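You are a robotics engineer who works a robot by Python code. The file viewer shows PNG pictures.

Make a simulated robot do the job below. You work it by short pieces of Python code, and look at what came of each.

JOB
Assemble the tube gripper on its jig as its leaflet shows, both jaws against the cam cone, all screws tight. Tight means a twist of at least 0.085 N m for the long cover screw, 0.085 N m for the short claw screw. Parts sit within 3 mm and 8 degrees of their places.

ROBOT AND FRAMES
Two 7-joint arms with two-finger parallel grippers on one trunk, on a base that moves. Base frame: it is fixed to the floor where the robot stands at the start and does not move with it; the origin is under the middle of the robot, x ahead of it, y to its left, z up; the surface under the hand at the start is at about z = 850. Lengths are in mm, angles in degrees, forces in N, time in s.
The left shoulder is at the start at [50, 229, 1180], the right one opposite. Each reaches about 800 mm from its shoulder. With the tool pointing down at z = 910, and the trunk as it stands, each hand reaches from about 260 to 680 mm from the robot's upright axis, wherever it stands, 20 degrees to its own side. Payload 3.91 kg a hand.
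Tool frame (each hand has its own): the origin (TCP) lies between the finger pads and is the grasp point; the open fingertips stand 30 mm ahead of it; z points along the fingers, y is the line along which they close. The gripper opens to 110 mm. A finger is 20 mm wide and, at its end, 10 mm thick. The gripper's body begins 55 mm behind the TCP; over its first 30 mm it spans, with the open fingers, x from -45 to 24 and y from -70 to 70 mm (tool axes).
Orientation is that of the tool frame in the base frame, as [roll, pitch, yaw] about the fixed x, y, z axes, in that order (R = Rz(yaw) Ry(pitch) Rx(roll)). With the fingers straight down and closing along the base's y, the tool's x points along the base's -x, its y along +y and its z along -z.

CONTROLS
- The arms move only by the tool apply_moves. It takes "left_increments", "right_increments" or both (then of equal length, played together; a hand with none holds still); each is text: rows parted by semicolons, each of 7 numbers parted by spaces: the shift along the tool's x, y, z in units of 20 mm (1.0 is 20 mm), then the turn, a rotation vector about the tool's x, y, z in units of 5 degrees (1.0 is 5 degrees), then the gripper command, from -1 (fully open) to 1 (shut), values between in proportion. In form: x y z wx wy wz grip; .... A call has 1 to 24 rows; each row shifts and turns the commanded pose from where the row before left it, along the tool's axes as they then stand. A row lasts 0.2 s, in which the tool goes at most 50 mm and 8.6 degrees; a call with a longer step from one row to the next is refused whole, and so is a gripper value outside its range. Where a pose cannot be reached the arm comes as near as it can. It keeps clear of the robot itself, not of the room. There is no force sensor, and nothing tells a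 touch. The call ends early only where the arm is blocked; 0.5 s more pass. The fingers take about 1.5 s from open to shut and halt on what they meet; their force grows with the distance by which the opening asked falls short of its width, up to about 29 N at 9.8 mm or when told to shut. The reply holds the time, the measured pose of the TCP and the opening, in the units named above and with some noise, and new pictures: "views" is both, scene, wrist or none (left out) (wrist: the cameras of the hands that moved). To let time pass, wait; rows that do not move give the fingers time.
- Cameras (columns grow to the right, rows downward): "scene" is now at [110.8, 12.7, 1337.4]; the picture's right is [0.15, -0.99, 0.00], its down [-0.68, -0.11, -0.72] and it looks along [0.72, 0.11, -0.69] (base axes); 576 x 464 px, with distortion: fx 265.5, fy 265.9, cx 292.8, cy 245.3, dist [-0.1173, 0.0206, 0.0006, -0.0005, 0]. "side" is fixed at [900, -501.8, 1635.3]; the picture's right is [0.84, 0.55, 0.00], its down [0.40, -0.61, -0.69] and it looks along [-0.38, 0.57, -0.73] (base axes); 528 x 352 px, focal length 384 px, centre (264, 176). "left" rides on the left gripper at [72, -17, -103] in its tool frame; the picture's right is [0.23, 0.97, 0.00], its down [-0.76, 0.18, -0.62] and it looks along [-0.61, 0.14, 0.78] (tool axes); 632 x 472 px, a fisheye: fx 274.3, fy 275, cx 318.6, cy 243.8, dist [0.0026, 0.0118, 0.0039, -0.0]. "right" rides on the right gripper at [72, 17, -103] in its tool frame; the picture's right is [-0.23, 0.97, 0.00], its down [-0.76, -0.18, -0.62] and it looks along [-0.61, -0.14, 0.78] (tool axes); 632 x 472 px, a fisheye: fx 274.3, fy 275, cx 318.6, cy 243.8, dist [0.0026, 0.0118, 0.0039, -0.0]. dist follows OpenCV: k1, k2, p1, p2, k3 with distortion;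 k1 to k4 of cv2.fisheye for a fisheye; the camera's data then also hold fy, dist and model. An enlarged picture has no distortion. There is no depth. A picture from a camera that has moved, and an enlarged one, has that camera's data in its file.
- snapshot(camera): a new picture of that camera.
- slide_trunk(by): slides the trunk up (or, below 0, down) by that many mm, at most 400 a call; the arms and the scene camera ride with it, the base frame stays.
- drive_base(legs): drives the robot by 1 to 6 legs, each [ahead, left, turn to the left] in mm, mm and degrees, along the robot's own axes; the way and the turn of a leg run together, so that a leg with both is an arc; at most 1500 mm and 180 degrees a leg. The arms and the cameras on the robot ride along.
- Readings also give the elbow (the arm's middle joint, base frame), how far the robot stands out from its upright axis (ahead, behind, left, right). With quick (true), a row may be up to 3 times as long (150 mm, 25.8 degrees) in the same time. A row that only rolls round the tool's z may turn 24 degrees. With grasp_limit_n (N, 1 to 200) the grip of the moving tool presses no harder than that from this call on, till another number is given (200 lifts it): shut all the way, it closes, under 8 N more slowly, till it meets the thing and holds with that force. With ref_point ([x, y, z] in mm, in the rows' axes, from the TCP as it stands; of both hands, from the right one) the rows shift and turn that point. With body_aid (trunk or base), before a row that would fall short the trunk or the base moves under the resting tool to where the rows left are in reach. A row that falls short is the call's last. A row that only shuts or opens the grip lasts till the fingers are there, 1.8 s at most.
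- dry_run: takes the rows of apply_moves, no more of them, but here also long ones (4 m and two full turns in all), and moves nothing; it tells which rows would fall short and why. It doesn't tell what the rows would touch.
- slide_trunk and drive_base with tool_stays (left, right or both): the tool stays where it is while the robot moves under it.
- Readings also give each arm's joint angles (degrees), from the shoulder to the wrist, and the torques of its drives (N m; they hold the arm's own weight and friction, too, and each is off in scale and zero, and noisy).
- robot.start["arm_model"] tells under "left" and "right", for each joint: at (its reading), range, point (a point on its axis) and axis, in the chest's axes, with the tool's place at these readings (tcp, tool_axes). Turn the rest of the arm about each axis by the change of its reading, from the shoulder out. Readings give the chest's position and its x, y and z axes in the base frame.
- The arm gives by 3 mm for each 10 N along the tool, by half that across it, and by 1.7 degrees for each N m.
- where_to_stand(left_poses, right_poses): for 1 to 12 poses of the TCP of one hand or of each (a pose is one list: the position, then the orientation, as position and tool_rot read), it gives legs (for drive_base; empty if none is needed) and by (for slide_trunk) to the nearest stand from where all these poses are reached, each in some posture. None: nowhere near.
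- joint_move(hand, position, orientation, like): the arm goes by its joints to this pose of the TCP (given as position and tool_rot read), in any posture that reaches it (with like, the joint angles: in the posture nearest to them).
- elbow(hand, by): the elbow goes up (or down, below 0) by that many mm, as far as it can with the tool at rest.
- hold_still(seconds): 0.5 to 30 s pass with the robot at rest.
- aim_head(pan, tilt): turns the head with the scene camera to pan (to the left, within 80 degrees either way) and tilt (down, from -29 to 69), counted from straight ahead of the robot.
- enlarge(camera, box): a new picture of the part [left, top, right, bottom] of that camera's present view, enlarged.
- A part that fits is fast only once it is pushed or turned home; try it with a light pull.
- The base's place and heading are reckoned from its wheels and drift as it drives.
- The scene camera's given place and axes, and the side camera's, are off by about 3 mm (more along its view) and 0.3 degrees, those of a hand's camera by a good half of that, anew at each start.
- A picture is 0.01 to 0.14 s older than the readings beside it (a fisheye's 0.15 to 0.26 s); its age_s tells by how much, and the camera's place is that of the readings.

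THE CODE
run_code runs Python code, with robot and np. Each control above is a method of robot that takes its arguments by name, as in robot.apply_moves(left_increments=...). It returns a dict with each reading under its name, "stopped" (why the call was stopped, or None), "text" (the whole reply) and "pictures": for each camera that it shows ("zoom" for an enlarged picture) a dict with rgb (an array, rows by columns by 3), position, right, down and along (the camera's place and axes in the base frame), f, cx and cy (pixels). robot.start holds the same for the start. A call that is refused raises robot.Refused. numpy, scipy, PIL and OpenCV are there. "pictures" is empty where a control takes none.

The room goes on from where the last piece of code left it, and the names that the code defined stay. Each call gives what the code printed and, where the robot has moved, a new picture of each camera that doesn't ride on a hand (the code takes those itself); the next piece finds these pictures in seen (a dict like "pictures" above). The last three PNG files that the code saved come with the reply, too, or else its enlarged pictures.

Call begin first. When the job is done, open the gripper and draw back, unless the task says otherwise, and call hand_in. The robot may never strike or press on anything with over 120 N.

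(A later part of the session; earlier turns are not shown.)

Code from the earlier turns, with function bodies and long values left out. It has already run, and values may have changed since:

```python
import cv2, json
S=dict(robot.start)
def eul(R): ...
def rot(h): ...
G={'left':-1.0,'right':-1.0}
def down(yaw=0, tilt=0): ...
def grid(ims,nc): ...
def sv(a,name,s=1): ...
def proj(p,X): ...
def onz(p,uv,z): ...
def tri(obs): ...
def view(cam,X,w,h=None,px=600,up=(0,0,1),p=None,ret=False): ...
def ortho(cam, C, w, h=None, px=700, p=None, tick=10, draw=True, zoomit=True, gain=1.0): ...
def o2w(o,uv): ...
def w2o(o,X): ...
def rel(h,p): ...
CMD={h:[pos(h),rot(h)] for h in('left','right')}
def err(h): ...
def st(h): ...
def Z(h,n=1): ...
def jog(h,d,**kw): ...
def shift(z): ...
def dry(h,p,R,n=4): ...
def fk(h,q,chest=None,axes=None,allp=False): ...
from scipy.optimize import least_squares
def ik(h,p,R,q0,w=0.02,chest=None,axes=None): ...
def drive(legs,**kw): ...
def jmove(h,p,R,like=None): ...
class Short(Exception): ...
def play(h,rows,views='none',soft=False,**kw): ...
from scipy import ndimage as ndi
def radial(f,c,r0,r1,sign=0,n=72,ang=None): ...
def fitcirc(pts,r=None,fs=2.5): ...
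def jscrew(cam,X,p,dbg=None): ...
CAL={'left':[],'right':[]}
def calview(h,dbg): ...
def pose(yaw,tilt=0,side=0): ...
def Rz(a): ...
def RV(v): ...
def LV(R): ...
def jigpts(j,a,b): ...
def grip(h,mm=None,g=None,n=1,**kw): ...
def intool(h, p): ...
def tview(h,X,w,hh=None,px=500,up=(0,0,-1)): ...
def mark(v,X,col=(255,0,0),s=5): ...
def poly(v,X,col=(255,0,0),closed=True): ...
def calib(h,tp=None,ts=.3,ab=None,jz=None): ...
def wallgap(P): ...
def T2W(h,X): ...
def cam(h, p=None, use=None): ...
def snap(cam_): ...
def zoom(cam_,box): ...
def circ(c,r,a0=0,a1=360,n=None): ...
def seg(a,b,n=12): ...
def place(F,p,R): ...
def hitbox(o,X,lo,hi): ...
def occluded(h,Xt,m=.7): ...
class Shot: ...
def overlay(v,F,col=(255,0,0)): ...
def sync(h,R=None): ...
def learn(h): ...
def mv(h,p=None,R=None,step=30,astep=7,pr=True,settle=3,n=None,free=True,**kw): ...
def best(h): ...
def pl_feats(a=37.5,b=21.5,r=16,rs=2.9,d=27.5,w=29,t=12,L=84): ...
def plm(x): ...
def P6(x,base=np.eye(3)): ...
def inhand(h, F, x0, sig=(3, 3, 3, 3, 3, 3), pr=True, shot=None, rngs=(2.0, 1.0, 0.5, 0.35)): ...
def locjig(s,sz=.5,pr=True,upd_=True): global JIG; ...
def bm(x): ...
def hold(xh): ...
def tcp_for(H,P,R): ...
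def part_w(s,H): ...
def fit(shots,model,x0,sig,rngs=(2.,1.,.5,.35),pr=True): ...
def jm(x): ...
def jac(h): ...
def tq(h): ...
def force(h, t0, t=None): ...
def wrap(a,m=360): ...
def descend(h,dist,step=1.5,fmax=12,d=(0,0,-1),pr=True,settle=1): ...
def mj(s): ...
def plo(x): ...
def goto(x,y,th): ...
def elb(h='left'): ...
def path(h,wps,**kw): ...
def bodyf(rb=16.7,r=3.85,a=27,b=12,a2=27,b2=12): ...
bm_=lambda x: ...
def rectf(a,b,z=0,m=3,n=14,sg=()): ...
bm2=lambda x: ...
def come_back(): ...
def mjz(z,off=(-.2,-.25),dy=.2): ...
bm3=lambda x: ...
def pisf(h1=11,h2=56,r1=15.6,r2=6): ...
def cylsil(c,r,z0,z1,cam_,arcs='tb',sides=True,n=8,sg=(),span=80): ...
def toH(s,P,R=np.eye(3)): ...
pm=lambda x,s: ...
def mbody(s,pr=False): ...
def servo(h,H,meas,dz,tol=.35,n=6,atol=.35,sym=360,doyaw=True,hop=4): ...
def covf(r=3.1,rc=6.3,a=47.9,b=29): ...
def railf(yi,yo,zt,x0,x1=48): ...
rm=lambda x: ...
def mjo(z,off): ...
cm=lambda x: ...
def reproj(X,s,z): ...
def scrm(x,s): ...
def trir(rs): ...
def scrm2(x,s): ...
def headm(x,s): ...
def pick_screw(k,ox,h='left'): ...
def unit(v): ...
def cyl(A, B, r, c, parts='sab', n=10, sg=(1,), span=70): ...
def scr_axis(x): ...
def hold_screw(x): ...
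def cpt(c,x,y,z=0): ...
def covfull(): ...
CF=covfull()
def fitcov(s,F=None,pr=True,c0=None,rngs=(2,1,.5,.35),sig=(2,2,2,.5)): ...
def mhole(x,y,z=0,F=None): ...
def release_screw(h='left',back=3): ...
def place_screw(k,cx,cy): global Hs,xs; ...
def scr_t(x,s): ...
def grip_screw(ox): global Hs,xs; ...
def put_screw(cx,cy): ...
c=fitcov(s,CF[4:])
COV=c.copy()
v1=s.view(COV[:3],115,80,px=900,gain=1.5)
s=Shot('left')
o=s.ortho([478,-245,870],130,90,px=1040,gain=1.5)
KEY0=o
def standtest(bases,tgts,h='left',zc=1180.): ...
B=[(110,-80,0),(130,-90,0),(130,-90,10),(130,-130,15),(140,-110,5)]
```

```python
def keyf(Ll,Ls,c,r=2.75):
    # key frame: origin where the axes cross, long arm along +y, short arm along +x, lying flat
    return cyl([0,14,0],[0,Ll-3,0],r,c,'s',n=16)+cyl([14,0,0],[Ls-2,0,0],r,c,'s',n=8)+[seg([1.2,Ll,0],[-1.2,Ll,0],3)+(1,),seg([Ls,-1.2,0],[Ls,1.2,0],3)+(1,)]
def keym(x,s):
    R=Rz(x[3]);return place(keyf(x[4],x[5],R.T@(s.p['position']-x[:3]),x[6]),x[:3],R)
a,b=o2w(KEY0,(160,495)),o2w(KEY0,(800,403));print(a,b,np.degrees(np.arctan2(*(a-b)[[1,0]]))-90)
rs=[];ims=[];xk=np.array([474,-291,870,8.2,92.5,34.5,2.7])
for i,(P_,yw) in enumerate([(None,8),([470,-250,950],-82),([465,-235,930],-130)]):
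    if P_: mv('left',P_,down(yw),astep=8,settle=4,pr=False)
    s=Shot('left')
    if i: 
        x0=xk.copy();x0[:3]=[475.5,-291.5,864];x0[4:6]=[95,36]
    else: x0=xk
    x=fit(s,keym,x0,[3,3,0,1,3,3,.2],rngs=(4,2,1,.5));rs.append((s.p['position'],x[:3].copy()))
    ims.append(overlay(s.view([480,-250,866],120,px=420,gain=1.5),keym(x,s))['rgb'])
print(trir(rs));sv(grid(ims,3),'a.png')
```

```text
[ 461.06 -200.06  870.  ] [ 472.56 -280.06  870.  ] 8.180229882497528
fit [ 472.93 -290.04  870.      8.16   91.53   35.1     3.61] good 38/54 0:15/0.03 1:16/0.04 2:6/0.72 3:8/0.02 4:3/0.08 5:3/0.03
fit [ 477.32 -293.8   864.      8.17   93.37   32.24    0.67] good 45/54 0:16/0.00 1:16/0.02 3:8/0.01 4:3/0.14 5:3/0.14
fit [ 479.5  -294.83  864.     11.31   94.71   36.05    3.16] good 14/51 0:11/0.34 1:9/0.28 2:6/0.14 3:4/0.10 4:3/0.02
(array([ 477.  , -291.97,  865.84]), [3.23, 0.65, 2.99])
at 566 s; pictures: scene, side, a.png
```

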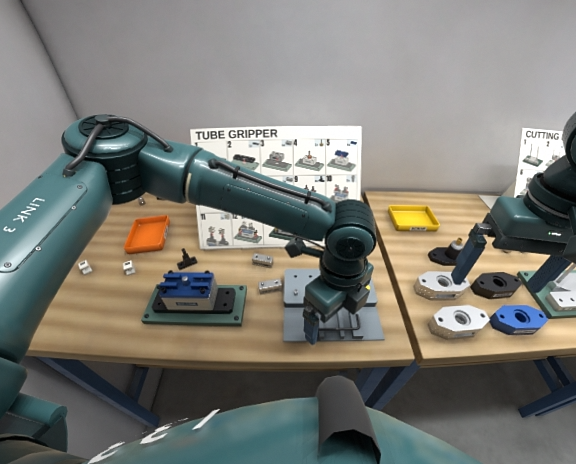

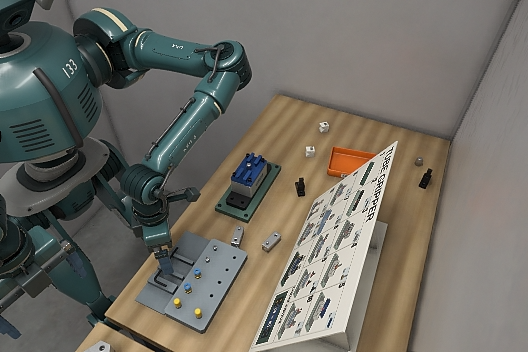

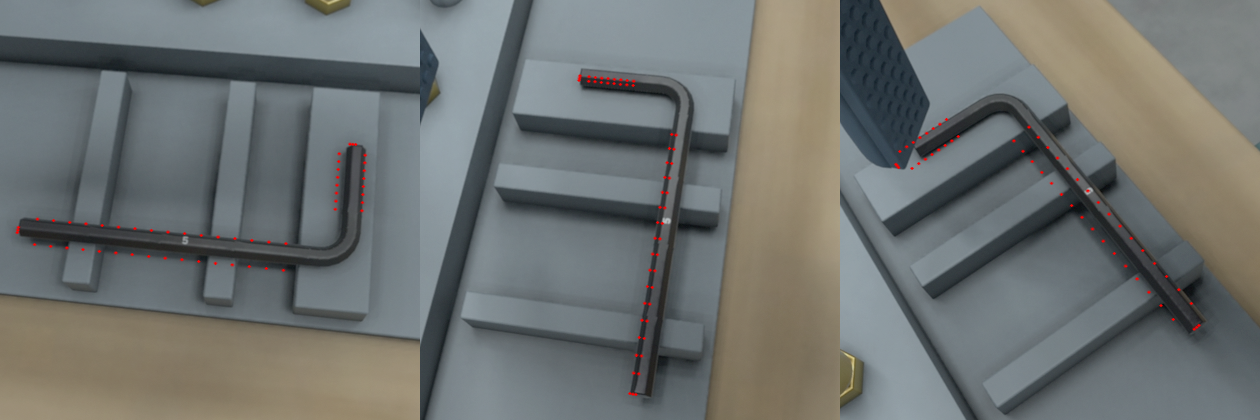

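```python
def fit(shots,model,x0,sig,rngs=(2.,1.,.5,.35),pr=True):
    if not isinstance(shots,list): shots=[shots]
    x=np.array(x0,float);x0=x.copy();sig=np.array(sig,float);free=sig>0;Zs={}
    def M(x,k): return model(x) if model.__code__.co_argcount==1 else model(x,shots[k])
    for rg in rngs:
        obs=[]
        for k,s in enumerate(shots):
            for i,f in enumerate(M(x,k)):
                ok=s.vis(f[0])
                if getattr(s,'mask',None) is not None: ok&=~s.mask(f[0])
                if ok.sum()<2: continue
                if (k,i) not in Zs: Zs[k,i]=s.get(f[0][ok])
                z=Zs[k,i];u=proj(z,f[0]).reshape(-1,2);t=proj(z,f[0]+.05*f[1]).reshape(-1,2)-u;t/=np.linalg.norm(t,axis=1)[:,None];nn=np.c_[-t[:,1],t[:,0]]
                sc_=z['f']/((f[0]-z['position'])@z['along']).mean()
                ds=np.linspace(-rg-.2,rg+.2,61)*sc_;v=0
                for a in(-.25,0,.25):
                    xs=u[:,None,:]+ds[None,:,None]*nn[:,None,:]+a*sc_*t[:,None,:]
                    v=v+np.stack([ndi.map_coordinates(z['fl'][...,c],[xs[...,1],xs[...,0]],order=1,mode='nearest') for c in range(3)],-1)/3
                if rg>=1.5: v=ndi.gaussian_filter1d(v,.15/((rg+.2)/30),axis=1,mode='nearest')
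                g=np.gradient(v,axis=1)/(ds[1]-ds[0])*sc_
                if len(f)<3: g=np.linalg.norm(g,axis=2)/1.73
                elif np.isscalar(f[2]): g=g.mean(2)*f[2]
                else: g=g@np.array(f[2],float)
                g=g*np.exp(-.5*(ds/sc_/(rg*1.3))**2);j=g.argmax(1);gm=g.max(1)
                ok&=(j>1)&(j<59)&(gm>8)&(u.min(1)>2)&(u.max(1)<z['rgb'].shape[0]-3)
                obs.append((k,i,z,ok,u+ds[j][:,None]*nn,nn,sc_,np.clip(gm/40,.3,1)))
        fs=max(.1,rg*.25)
        def res(y,raw=False):
            xx=x.copy();xx[free]=y;Fs=[M(xx,k) for k in range(len(shots))]
            r=[(((proj(z,Fs[k][i][0]).reshape(-1,2)-q)*nn).sum(1)/sc_*(1 if raw else w))[ok] for k,i,z,ok,q,nn,sc_,w in obs]
            if raw: return r
            r=np.concatenate(r+[np.zeros(1)]);r=np.sign(r)*np.sqrt(np.log1p((r/fs)**2))
            return np.r_[r,(y-x0[free])/sig[free]*1.5]
        so=least_squares(res,x[free],max_nfev=40);x[free]=so.x
    r=res(so.x,True)
    fit.q=[(o[1],len(a),round(float(np.median(abs(a))),2)) for o,a in zip(obs,r) if len(a)]
    fit.good=sum(int((abs(a)<.15).sum()) for a in r);fit.tot=sum(len(o[3]) for o in obs)
    if pr: print('fit',x.round(2),'good %d/%d'%(fit.good,fit.tot),' '.join('%d:%d/%.2f'%a for a in fit.q) if len(fit.q)<10 else '')
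    return x
v=s.view([480,-250,866],120,px=420,gain=1.5)
K5=trir([(KEY0['z']['position'],o2w(KEY0,(530,436))),(v['position'],onz(v,(249,190.5),866))]);print(K5)
zk=K5[0][2]-2.5;c0=KEY0['z']['position'];k0=c0+(np.array([474,-290.3,870])-c0)*(zk-c0[2])/(870-c0[2]);print(k0)
xk=fit(s,keym,[*k0,8.17,94,35,2.75],[2,2,0,.5,2,2,0],rngs=(2,1,.5))
v=overlay(s.view([480,-250,866],120,px=600,gain=1.5),keym(xk,s));sv(v,'a.png')
```

```text
(array([ 468.17, -246.79,  871.95]), [0.28, 0.28])
[ 474.16 -290.33  869.45]
fit [ 474.56 -289.95  869.45    8.2    91.79   35.      2.75] good 27/51 0:16/0.28 1:16/0.07 2:8/0.02 4:3/0.08
at 566 s; pictures: a.png
```

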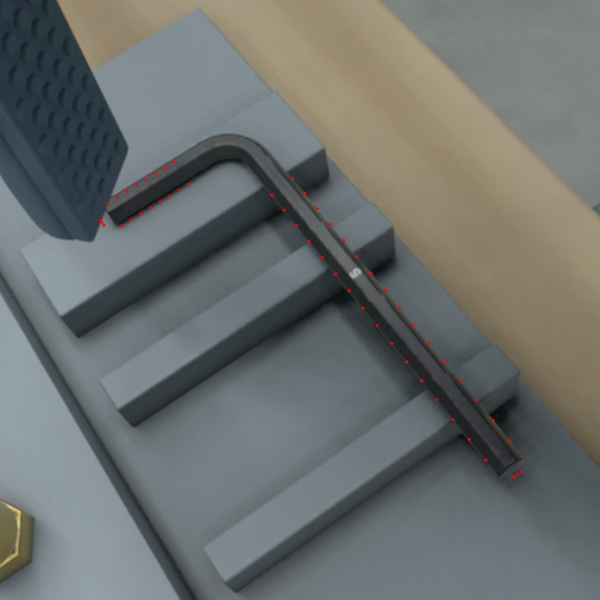

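```python
KEYW=np.array([474.3,-290.1,869.5,8.2]);KEYBASE=list(S['robot x, y, heading'])
gp=cpt(KEYW,0,53);print(gp)
grip('left',22,n=0)
mv('left',[gp[0],gp[1],925],down(8.2-90),settle=4)
s=Shot('left');xk=fit(s,keym,[*KEYW,91,34,2.5],[2,2,0,.5,2,2,0],rngs=(2,1,.5))
v1=overlay(s.view(gp+[0,-10,0],110,px=450,gain=1.5),keym(xk,s))
t=cpt(xk,0,53,22.5);mv('left',CMD['left'][0]+t-s.P,step=7)
print(grip('left',g=1,n=3))
descend('left',6,step=3,d=(0,0,1),fmax=10);jog('left',[0,0,20],step=7,pr=False,free=False);jog('left',[0,0,90],pr=False,settle=4)
st_=Shot('left','t');v2=st_.view([-5,0,22],130,px=450,gain=1.5)
sv(grid([v1['rgb'],v2['rgb']],2),'a.png')
```

```text
[ 466.74 -237.64  869.5 ]
left [ 466.5 -237.4  926.1] [179.9   0.   98.1] err [-0.24  0.24  1.1 ] [ 0.01 -0.1  -0.1 ] gap 22.4 q [97.6, 9.2, -109.2, 100.8, 94.2, -71.0, 8.5]
fit [ 474.25 -289.75  869.5     8.03   89.95   34.      2.5 ] good 32/51 0:16/0.09 1:16/0.14 2:5/0.02 4:3/0.01
left [ 467.2 -237.4  891.7] [-180.     0.    98.1] err [0.01 0.02 0.32] [-0.    0.01 -0.09] gap 22.4 q [94.5, 7.8, -112.4, 98.9, 91.2, -67.8, 8.7]
4.7
3.0:-0,-1,-1 6.0:-1,-1,-1
  cmd [ 467.2  -237.42  897.42] err [-1.7  -0.78  0.78]
at 577 s; pictures: scene, side, a.png
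```

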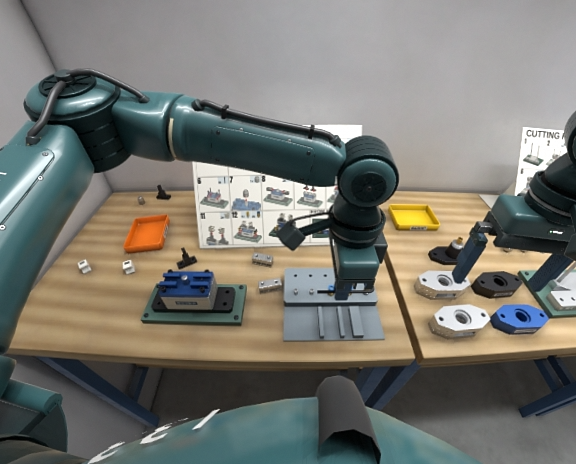

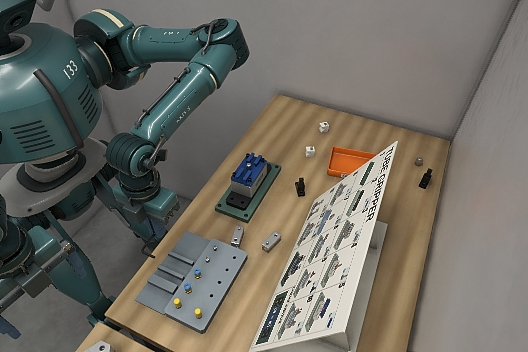

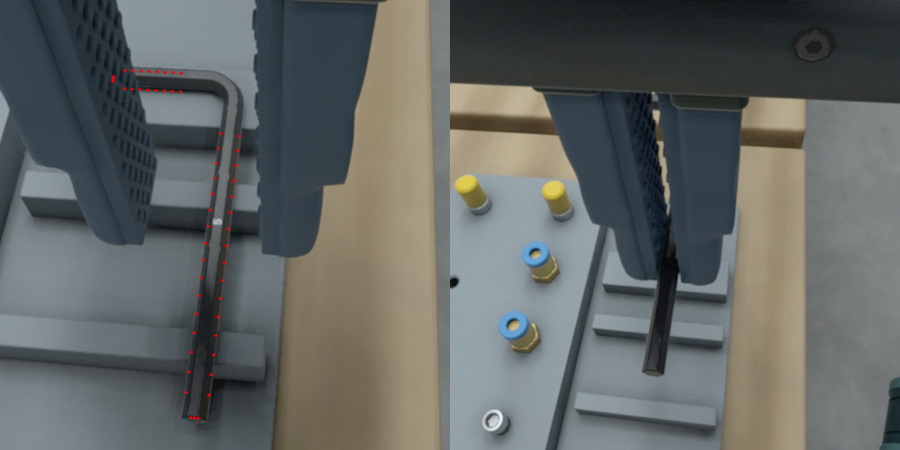

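```python
P,R=best('left');ims=[]
for cm_ in('scene','side'):
    v=view(cm_,P+R@[-10,10,22],140,100,px=560);poly(v,[P+R@np.array(a) for a in([38,0,22.3],[-53,0,22.3],[-53,34,22.3])],closed=False);ims.append(v['rgb'])
sv(grid(ims,2),'a.png')
mv('left',[480,-120,1070],down(-60),pr=False)
goto(130,-110,10);elb()
path('left',[([600,180,1070],down(-40)),([660,300,1060],down(-30))])
mv('right',[500,-150,1070],down(0))
mv('right',[520,30,1030],down(0),settle=4);print(S['right_elbow'])
sv(snap('right'),'b.png')
```

```text
base [132.1, -111.5, 10.0] chest [132.7, -112.9, 1180.4] out [452.0, 295.0, 442.0, 555.0]
  elbow [363.8, 309.6, 1286.7] wall gap 182
left [ 660.2  299.8 1059.4] [179.9   0.2 149.8] err [ 0.13 -0.13 -0.4 ] [-0.01 -0.15 -0.13] gap 4.7 q [104.6, 36.8, -105.4, 58.4, 103.3, -90.5, -20.1]
  elbow [364.4, 334.9, 1243.9] wall gap 157
right [ 499.3 -151.  1070.6] [-179.6    0.   179.9] err [-0.7 -1.   0.6] [-0.4  0.  -0.1] gap 109.6 q [95.1, 35.2, -79.2, 119.5, 100.6, -100.2, 95.7]
right [ 517.3   29.8 1028.5] [-179.9    0.2  179.9] err [-2.7 -0.2 -1.5] [-0.1 -0.2 -0.1] gap 109.6 q [91.8, 2.4, -84.5, 87.8, 91.4, -95.6, 95.6]
[526.5, -269.4, 1190.1]
at 589 s; pictures: scene, side, a.png, b.png
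```

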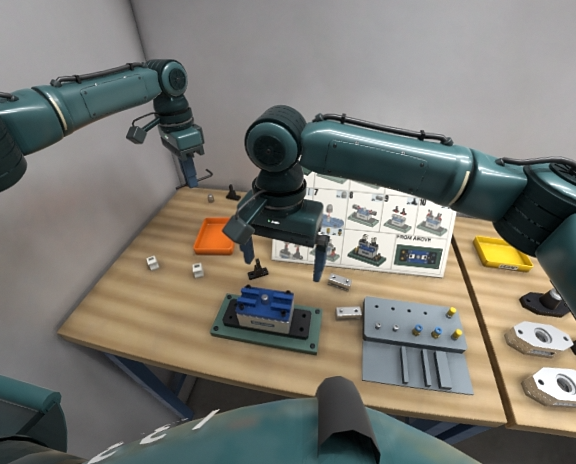

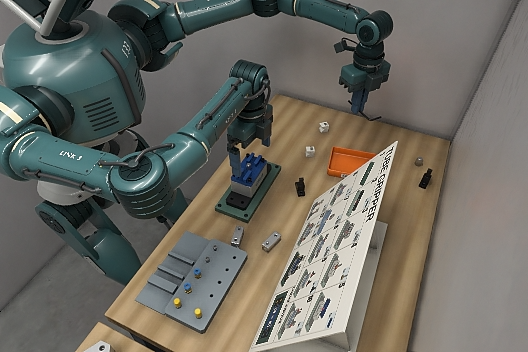

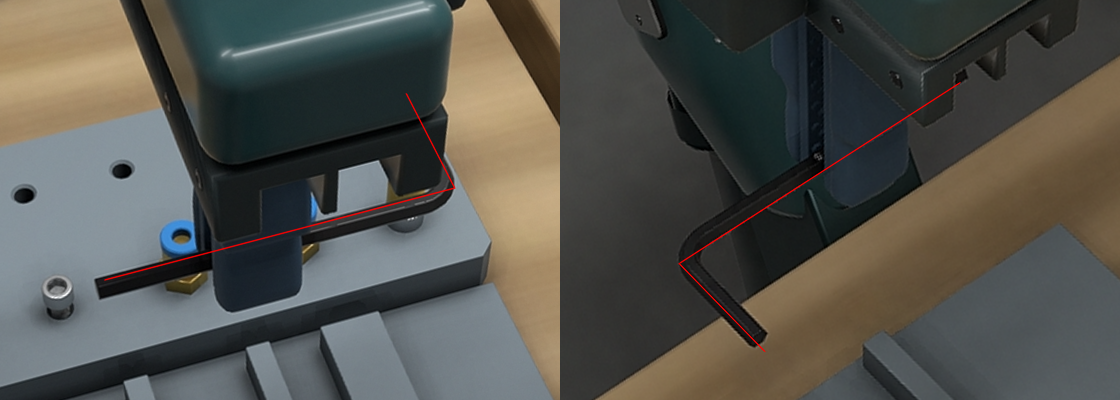

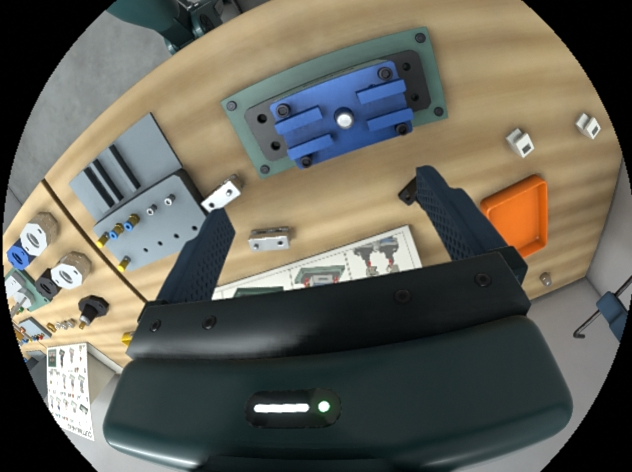

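```python
JS=jigpts([489,54,868,8.08],38,95);CAL['right']=[];dbg=[]
for P_,a in [((520,40,1030),(0,0,0)),((510,50,1000),(8,0,0)),((470,50,1020),(8,15,0)),((510,10,1020),(0,0,12)),((490,50,1040),(-45,0,0)),((490,60,1050),(-60,10,0)),((490,54,1030),(40,0,0)),((490,54,1050),(80,0,0)),((490,20,1040),(100,12,0)),((490,54,1040),(135,0,0)),((470,54,1020),(188,0,0)),((490,54,1040),(188,10,0)),((490,54,1040),(220,0,0))]:
    yw0=eul(CMD['right'][1])[2]+180
    mv('right',P_,pose(*a),pr=False,settle=4,free=False,astep=8);print(a,calview('right',dbg),err('right')[0],S['right_joint angles'][-1])
xr=calib('right',ab=[38,95]);sv(grid(dbg,13),'a.png',.7)
```

```text
(0, 0, 0) 4 [-2.   0.4  0.5] 94.9
(8, 0, 0) 4 [-0.7  1.   1.6] 88.1
(8, 15, 0) 3 [0.7 0.2 2.6] 88.0
(0, 0, 12) 4 [-0.2 -0.9  1.5] 95.7
(-45, 0, 0) 4 [ 1.2 -0.5  0.5] 144.2
(-60, 10, 0) 4 [ 1.3 -2.   1.4] 156.6
(40, 0, 0) 4 [1.2 1.1 1.3] 59.0
(80, 0, 0) 4 [ 1.1 -2.7  1.5] 18.9
(100, 12, 0) 4 [ 1.8 -1.7  1.7] -0.5
(135, 0, 0) 4 [0.9 0.2 0.5] -36.1
(188, 0, 0) 4 [ 0.6 -1.4  0.8] -84.9
(188, 10, 0) 3 [2.3 0.5 1.1] -83.3
(220, 0, 0) 4 [ 1.4 -1.5  1. ] -120.9
given [  72.14   16.93 -103.39] 
fit [  74.     17.1  -105.03] +- [0.21 0.27 0.98] rot [ 0.08 -0.04 -0.17] +- [0.03 0.1  0.13] 
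jig [489.23  55.05 867.39   8.11  38.01  95.04] [0.15 0.15 1.03 0.15 0.04 0.09] off [ 0.76 -0.21  1.24]
rms [[0.75, 1.3, 0.59], [1.2, 0.97, 1.16], [1.62, 1.05, 1.18], [1.0, 1.14, 0.88], [0.93, 0.7, 0.83]] img 0.031225684463486145
at 612 s; pictures: scene, side, a.png
```

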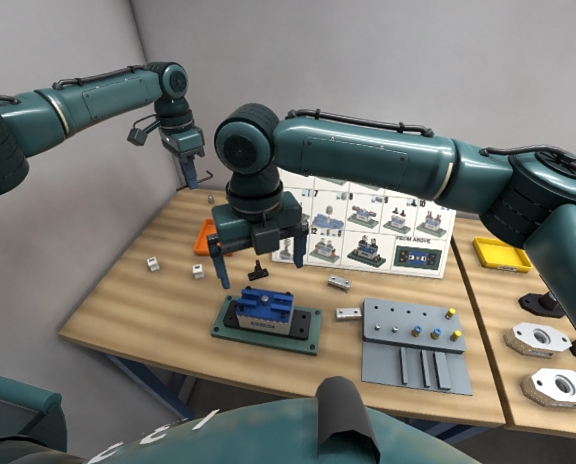

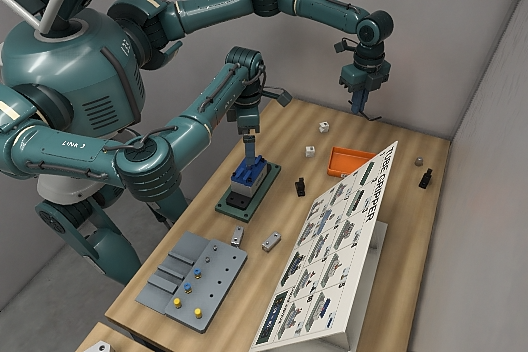

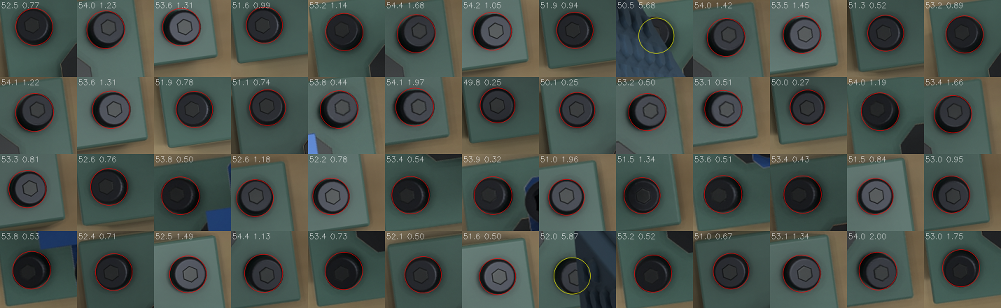

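```python
def turn(h,deg,rate=20,dz=0,settle=3,point=None,**kw):
    # pure roll about the tool's z; deg>0 is clockwise seen from behind the tool
    n=int(np.ceil(abs(deg)/rate));return play(h,[[0,0,dz/n/20,0,0,deg/n/5,G[h]]]*n+Z(h,settle),**kw)
turn('right',212);mv('right',[480,-110,1030],down(8))
ims=[];FV=[]
for mm in (110,60,10):
    g=grip('right',mm,n=3);print(g)
    for s in (1,-1):
        v=tview('right',[7,s*(g/2+1),27],28,px=420);FV.append((g,s,v,v['rgb'].copy()))
        mark(v,[9.65,s*(g/2+.9),29.8]);ims.append(v['rgb'])
sv(grid(ims[0::2]+ims[1::2],3),'a.png')
```

```text
right [ 483.6 -109.3 1029.2] [ 179.9    0.  -171.8] err [ 3.6  0.7 -0.8] [0.1  0.01 0.2 ] gap 109.6 q [100.8, 28.1, -93.5, 118.9, 99.0, -86.7, 92.0]
109.6
59.6
10.4
at 621 s; pictures: scene, side, a.png
```

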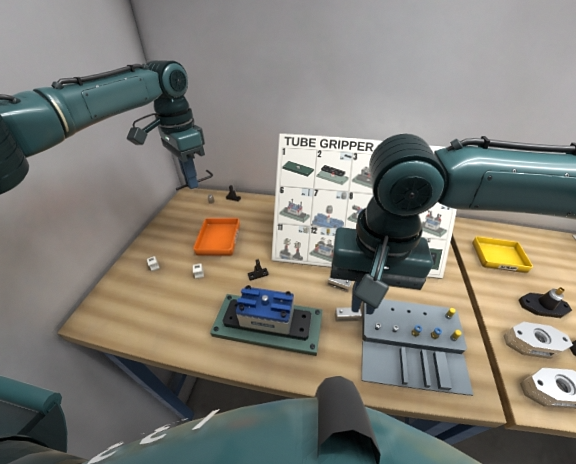

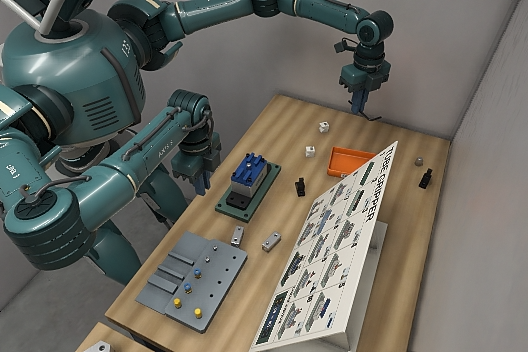

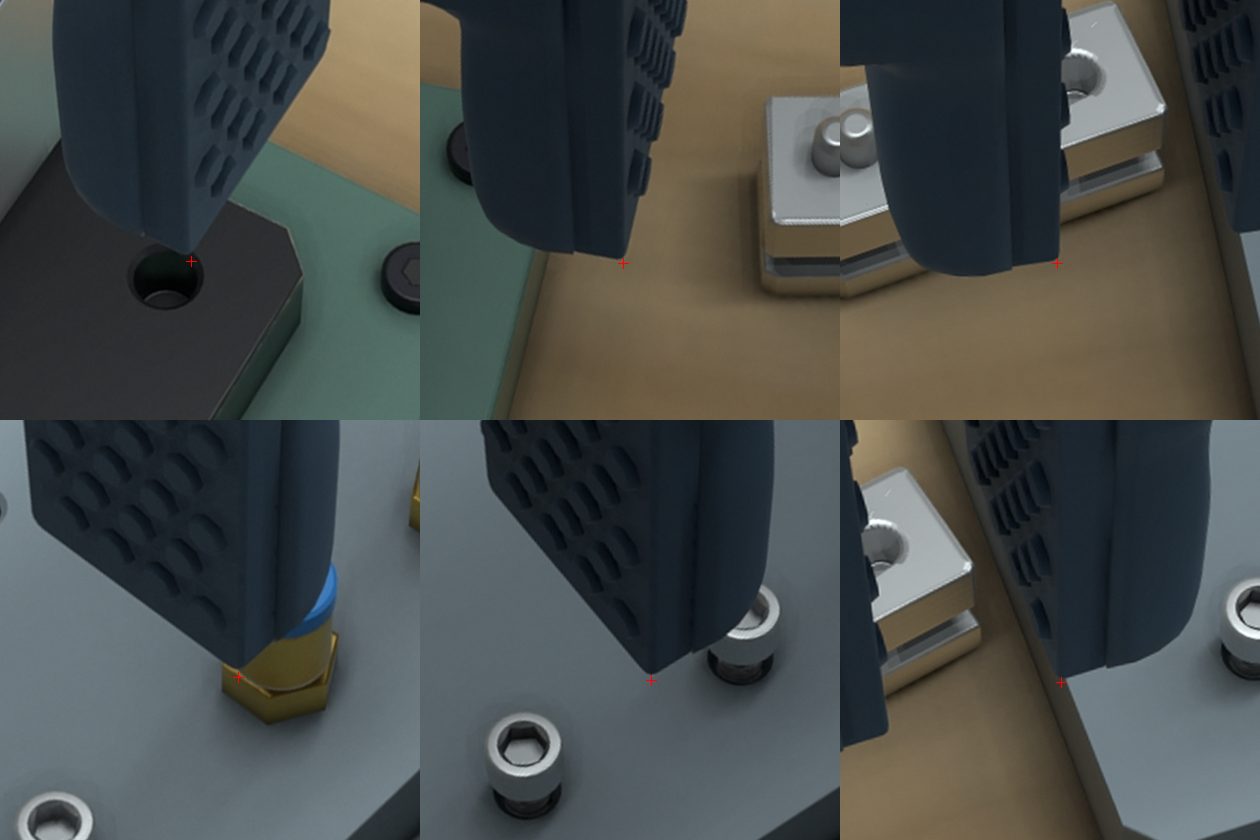

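```python
xr=calib('right',[74,17.1,-104.3],.15,ab=[38,95])
def handover(Cx,th,hd):
    c,s_=np.cos(np.radians(th)),np.sin(np.radians(th));B=Rz(hd)
    RL=B@np.array([[0,c,-s_],[1,0,0],[0,-s_,-c]]).T;RR=np.array([-RL[:,1],-RL[:,2],RL[:,0]]).T
    return np.array(Cx,float)-RL@[-53,0,22.3],RL,np.array(Cx,float),RR
for th in (30,45):
    PL,RL,PR,RR=handover([490,-100,1090],th,10);print(PL,np.linalg.det(RR))
    for h,p_,R_ in(('left',PL,RL),('right',PR,RR),('right',PR-RR[:,2]*70,RR)):
        q,e=ik(h,p_,R_,S[h+'_joint angles']);print(th,h,q.round(0),round(e,1),fk(h,q,allp=True)[2][3].round(0))
```

```text
given [  72.14   16.93 -103.39] 
fit [  73.99   17.1  -104.32] +- [0.12 0.13 0.15] rot [ 0.07 -0.03 -0.18] +- [0.03 0.06 0.11] 
jig [489.22  55.05 866.67   8.12  38.01  95.05] [0.15 0.15 0.33 0.12 0.04 0.09] off [ 0.76 -0.21  1.24]
rms [[0.75, 1.3, 0.59], [1.2, 0.97, 1.16], [1.62, 1.03, 1.18], [1.01, 1.16, 0.88], [0.94, 0.69, 0.83]] img 0.031139800141471226
[ 480.09  -43.82 1082.81] 1.0000000000000002
30 left [103.  37. -91. 121. 106. -61.  -7.] 0.0 [ 362.  333. 1239.]
30 right [ 76.  58. -74. 127. 115. -44.  57.] 0.0 [ 437. -548. 1144.]
30 right [ 82.  69. -73. 126. 131. -51.  46.] 0.0 [ 395. -586. 1169.]
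[ 480.75  -47.56 1068.29] 1.0000000000000002
45 left [ 95.  44. -91. 125. 104. -46. -13.] 0.0 [ 339.  361. 1200.]
45 right [ 87.  53. -78. 126. 108. -56.  71.] 0.0 [ 462. -524. 1175.]
45 right [ 92.  60. -73. 125. 121. -64.  64.] 0.0 [ 432. -556. 1193.]
at 621 s; pictures: none, as the robot has not moved
```

```python
PL,RL,PR,RR=handover([490,-100,1090],45,10)
grip('right',26,n=0)
mv('right',[500,-220,1130],down(8),pr=False)
mv('right',PR-RR[:,2]*100,RR)
path('left',[([560,150,1100],down(-60)),(PL+[0,60,20],down(-80,-20)),(PL,RL)])
mv('right',PR-RR[:,2]*60,RR,step=15,settle=4)
sv(snap('right'),'a.png')
st_=Shot('right','t');v=st_.view([-5,0,90],90,px=500,up=(0,0,-1),gain=1.5)
KP=lambda z:np.array([[0,0,z+91],[0,0,z],[-34,0,z]],float)
poly(v,KP(60),closed=False);sv(v,'b.png')
```

```text
right [ 503.2 -170.5 1160.5] [ 134.9   -0.2 -170.4] err [ 0.92 -0.86 -0.21] [ 0.06  0.21 -0.4 ] gap 26.2 q [97.2, 63.7, -74.2, 122.7, 126.6, -66.8, 60.7]
left [ 481.6  -48.9 1069.2] [179.9  45.   99.9] err [ 0.7  -1.11  0.76] [ 0.01 -0.06 -0.02] gap 4.7 q [95.4, 44.3, -91.3, 124.9, 103.7, -45.5, -13.2]
  elbow [337.7, 363.0, 1205.0] wall gap 126
right [ 497.7 -142.8 1132.3] [ 134.9   -0.1 -169.9] err [ 0.33 -1.02 -0.13] [0.08 0.12 0.1 ] gap 26.2 q [94.2, 59.8, -76.9, 125.0, 120.4, -61.1, 63.7]
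at 633 s; pictures: scene, side, a.png, b.png
```

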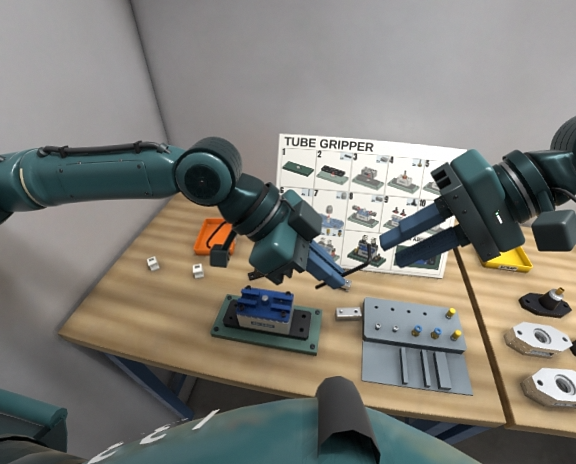

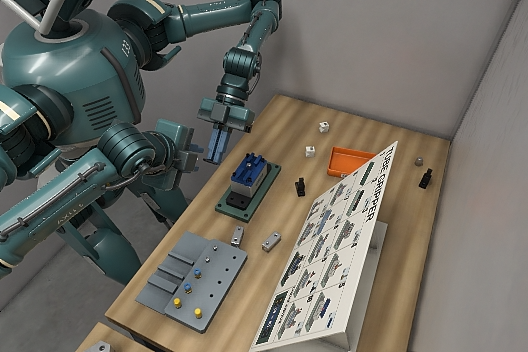

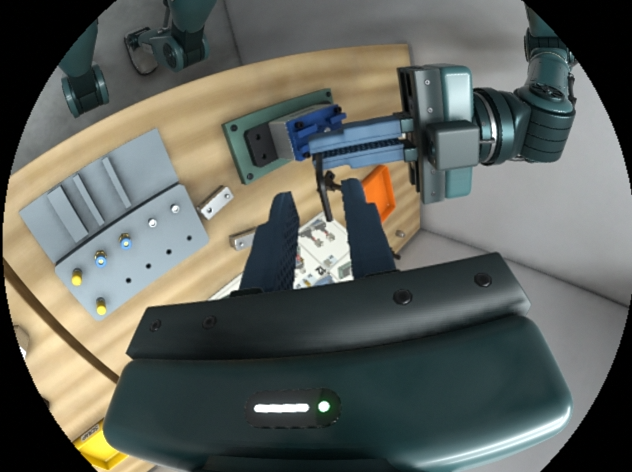

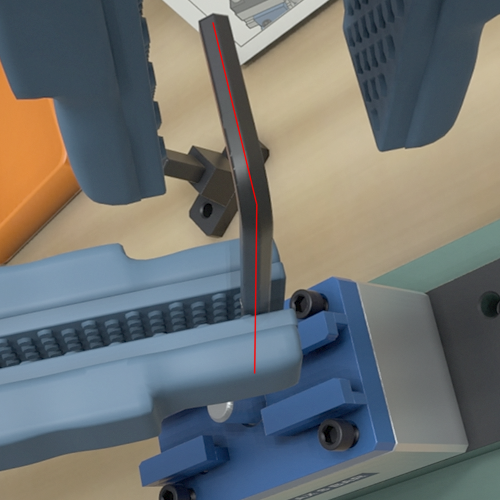

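```python
def relkey():
    snap('left');snap('right');Pl,Rl=best('left');Pr,Rr_=best('right')
    return Rr_.T@(Pl+Rl@[-53,0,22.3]-Pr),Rr_.T@Rl[:,0],Rr_.T@Rl[:,1]
print(relkey())
mv('right',PR-RR[:,2]*30,RR,step=10,pr=False);print(relkey())
mv('right',PR,RR,step=10,settle=4);print(relkey())
st_=Shot('right','t');v=st_.view([-10,0,25],80,px=600,up=(0,0,-1),gain=1.5)
poly(v,KP(0),closed=False)
for sx in(1,-1):
    poly(v,[[sx*3.3,-7.5,43.3],[sx*3.3,30,43.3]],(255,255,0),closed=False)
P,R=best('right');v2=view('scene',P+R@[0,0,30],130,px=600)
sv(grid([v['rgb'],v2['rgb']],2),'a.png')
```

```text
(array([-0.37, -0.09, 59.13]), array([-0., -0.,  1.]), array([-1.,  0., -0.]))
(array([ 0.17, -0.19, 28.9 ]), array([-0., -0.,  1.]), array([-1.,  0., -0.]))
right [ 490.1 -100.7 1090.5] [ 134.9   -0.1 -169.9] err [ 0.1 -0.7  0.5] [0.08 0.12 0.1 ] gap 26.2 q [90.5, 52.9, -81.5, 126.2, 110.0, -54.0, 69.7]
(array([-0.19, -0.46, -1.23]), array([-0., -0.,  1.]), array([-1.,  0., -0.]))
at 636 s; pictures: scene, side, a.png
```

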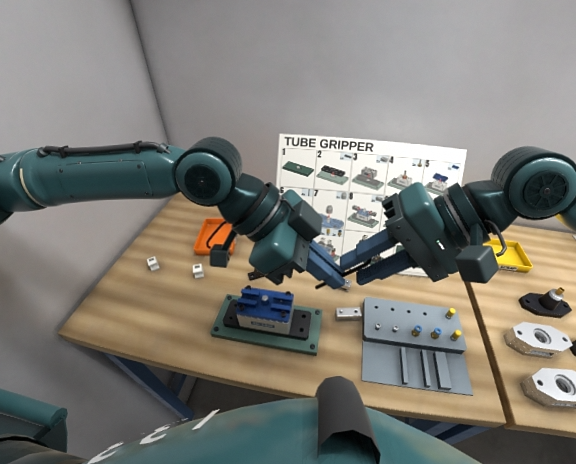

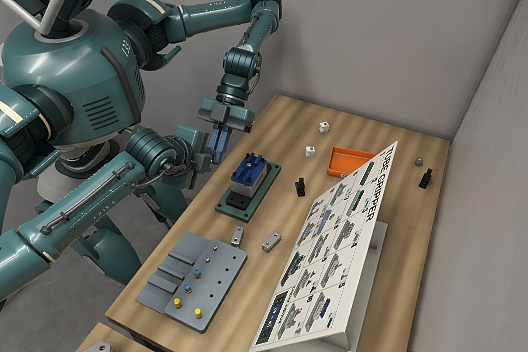

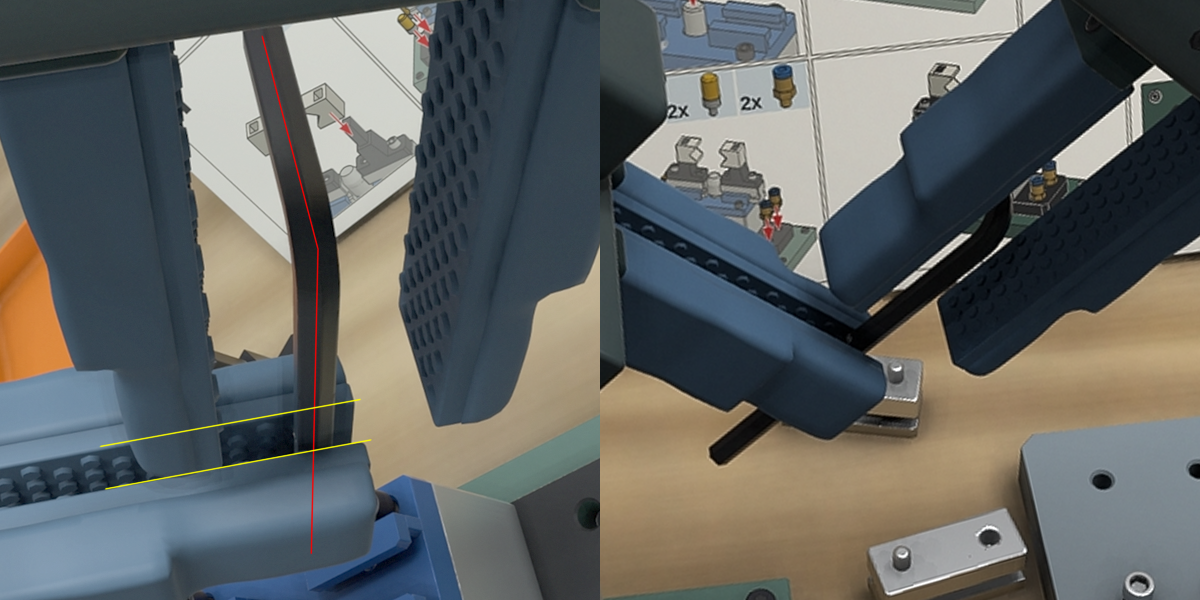

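```python
print(grip('right',g=1,n=4))
print(grip('left',24,n=2),S['right_finger_gap'])
mv('left',PL-RL[:,2]*50,RL,step=10,pr=False)
mv('left',PL+[40,170,40],down(-80,-30))
mv('right',[490,-110,1110],down(10),settle=4)
st_=Shot('right','t');v=st_.view([0,0,62],45,60,px=450,up=(0,0,-1),gain=1.5);poly(v,KP(0)[:2],closed=False)
P,R=best('right');v2=view('scene',P+R@[0,0,45],120,px=600)
sv(grid([v['rgb'],v2['rgb']],2),'a.png')
```

```text
4.4
23.5 4.4
left [ 519.9  121.8 1108.8] [-179.8   30.1  100.1] err [-0.85 -0.64  0.51] [-0.13  0.15 -0.  ] gap 23.5 q [99.9, 58.1, -85.8, 109.9, 117.5, -76.1, -37.7]
right [ 491.4 -109.4 1109.2] [-180.    0. -170.] err [ 1.4  0.6 -0.8] [-0. -0.  0.] gap 4.4 q [111.3, 28.1, -90.6, 114.0, 111.1, -91.0, 85.9]
at 645 s; pictures: scene, side, a.png
```

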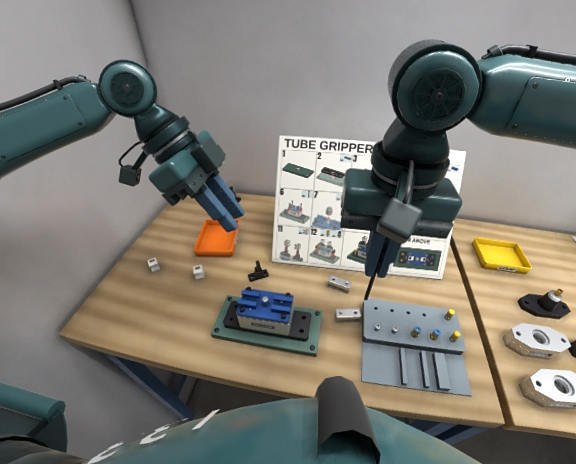

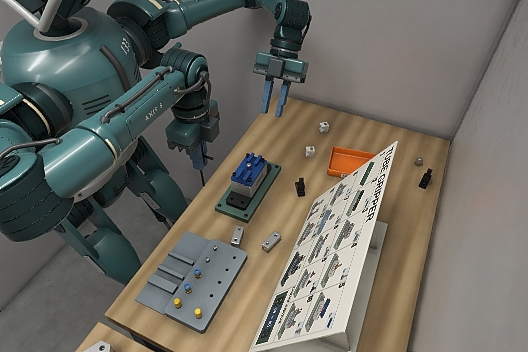

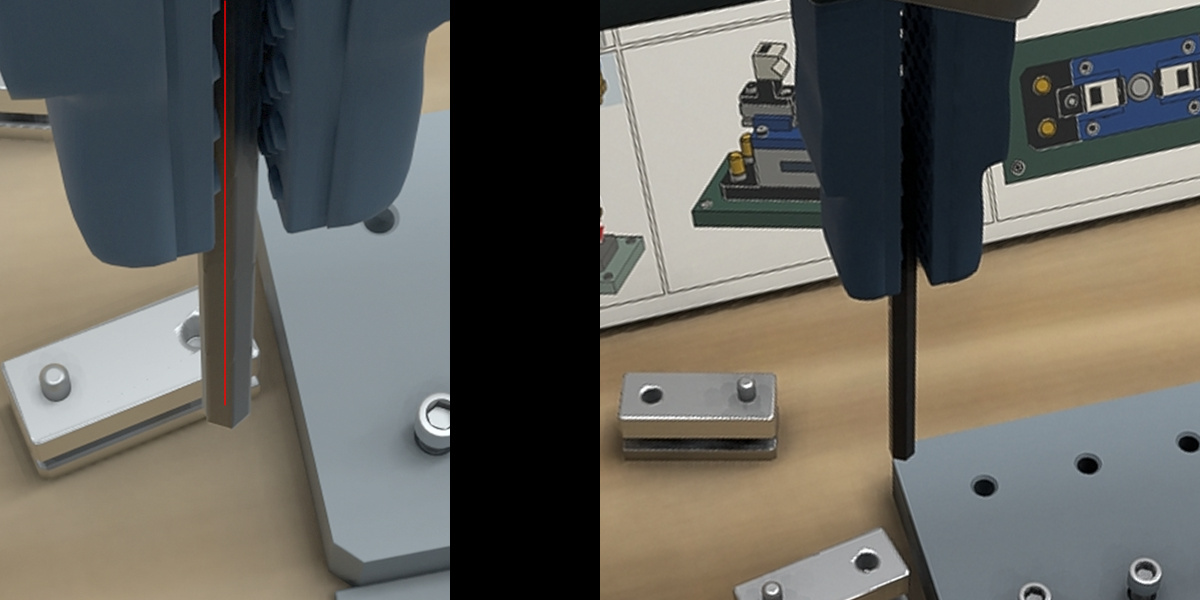

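```python
mv('right',[470,-90,1130],down(-55),settle=4)
P,R=best('right');C0=P+R@[0,0,65];rec=[];ims=[]
sc=snap('scene')
def keyedges(v,rows):
    im=v['rgb'].astype(float).mean(2);out=[]
    for r_ in rows:
        pr_=ndi.gaussian_filter1d(im[r_-8:r_+8].mean(0),2);g=np.gradient(pr_);mid=np.argmin(ndi.uniform_filter1d(pr_,40)[40:-40])+40
        a=np.argmin(g[mid-40:mid])+mid-40;b=np.argmax(g[mid:mid+40])+mid;out.append(((a+b)/2*.1,(b-a)*.1))
    return np.array(out)
for k in range(7):
    if k: turn('right',-50)
    v=view('scene',C0,30,70,px=300,p=sc);e=keyedges(v,[230,330,430,500]);yw=eul(rot('right'))[2]+180
    rec.append((yw,e[:,0]));print(round(yw),e[:,0],e[:,1],S['right_joint angles']);ims.append(cv2.resize(v['rgb'],None,fx=.5,fy=.5))
sv(grid(ims,7),'a.png');ex=v['right']
A=np.array([[1,*(down(y).T@ex)[:2]] for y,_ in rec]);sol=np.linalg.lstsq(A,np.array([e for _,e in rec]),rcond=None)[0];print(sol,np.array([e for _,e in rec])-A@sol)
```

```text
right [ 471.4  -89.7 1128.9] [-180.     0.   124.8] err [ 1.4  0.3 -1.1] [-0.  -0.  -0.2] gap 4.4 q [120.2, 23.4, -95.7, 112.7, 118.2, -85.9, 151.9]
305 [14.15 14.3  14.4  14.55] [5.5 5.2 5.  4.9] [120.2, 23.4, -95.7, 112.7, 118.2, -85.9, 151.9]
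355 [15.75 15.75 15.75 15.8 ] [5.3 5.1 4.9 4.8] [114.8, 23.9, -89.6, 112.7, 114.9, -90.8, 104.0]
45 [15.6  15.75 15.65 15.6 ] [5.2 5.5 5.3 5.2] [108.9, 23.6, -83.5, 112.7, 111.6, -95.8, 56.4]
95 [15.65 15.45 15.25 15.1 ] [5.9 5.7 5.5 5.4] [103.6, 22.9, -78.2, 113.0, 108.5, -100.2, 8.1]
145 [15.35 15.25 15.15 15.  ] [5.9 5.7 5.5 5.4] [102.4, 22.5, -76.9, 112.7, 108.0, -101.5, -41.3]
195 [14.7  14.7  14.7  14.65] [5.8 5.6 5.4 5.3] [103.6, 22.6, -77.8, 112.6, 108.6, -100.9, -92.1]
245 [13.7  14.9  15.   15.05] [3.  5.2 5.  4.9] [102.0, 22.5, -76.6, 113.1, 107.5, -101.8, -141.3]
[[14.96 15.14 15.12 15.1 ]
 [ 0.94  0.53  0.38  0.26]
 [-0.29 -0.25 -0.26 -0.34]] [[-0.23 -0.57 -0.57 -0.55]
 [ 0.55  0.39  0.39  0.37]
 [-0.25  0.05  0.07  0.08]
 [-0.21 -0.19 -0.22 -0.22]
 [ 0.12  0.02  0.04  0.04]
 [ 0.3  -0.05 -0.05 -0.05]
 [-0.28  0.34  0.34  0.32]]
at 656 s; pictures: scene, side, a.png
```

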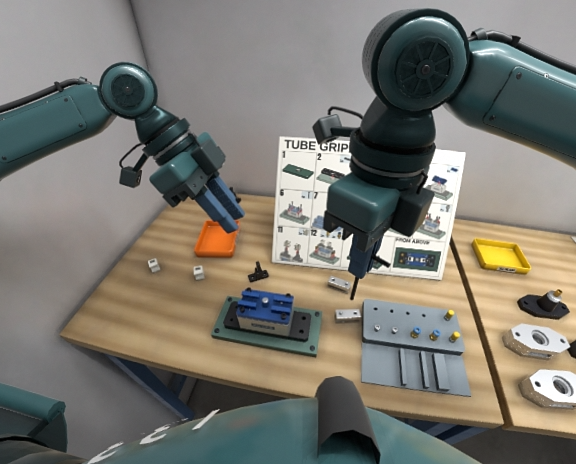

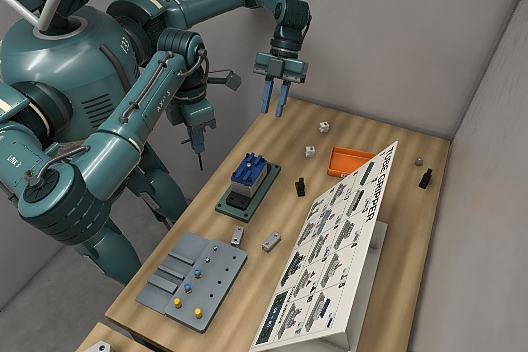

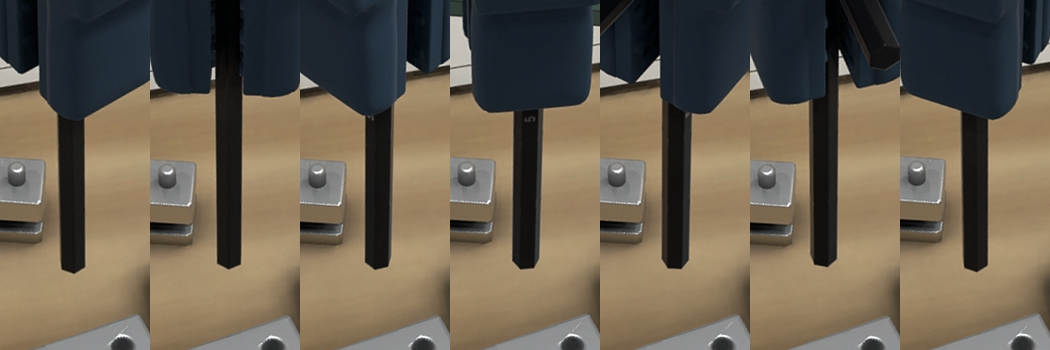

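```python
path('left',[([600,230,1090],down(-60,-15)),([650,310,1060],down(-30))])
turn('right',30)
COV=np.array([489.6,55,929.3,-81.7])
T=cpt(COV,38,-21.5,9.8)
mv('right',[T[0],T[1],1100],down(215),pr=False)
mv('right',T+[0,0,91+22],down(215),settle=4)
s=Shot('right');c=fitcov(s,CF[4:]);T=cpt(c,38,-21.5,9.8)
v=s.view(T+[0,0,12],26,px=650,gain=2);o=s.ortho(T,14,px=650,gain=2.2,tick=2)
sv(grid([v['rgb'],o['rgb']],2),'a.png');sv(overlay(s.view(c[:3],130,px=500),place(CF[4:],c[:3],c[3])),'b.png')
```

```text
left [ 650.5  310.5 1059.8] [-179.9   -0.2  149.8] err [ 0.45  0.45 -0.18] [ 0.01  0.2  -0.18] gap 23.5 q [102.2, 39.7, -98.9, 60.3, 98.6, -93.9, -20.0]
  elbow [351.5, 345.4, 1226.7] wall gap 145
right [ 475.3   12.6 1052.5] [180.    0.1  35.2] err [ 1.49 -1.69  0.4 ] [-0.06  0.08  0.2 ] gap 4.4 q [98.7, 4.9, -87.6, 97.9, 99.0, -92.0, -112.0]
fit [488.7   55.66 928.27 -81.36] good 128/136
at 663 s; pictures: scene, side, a.png, b.png
```

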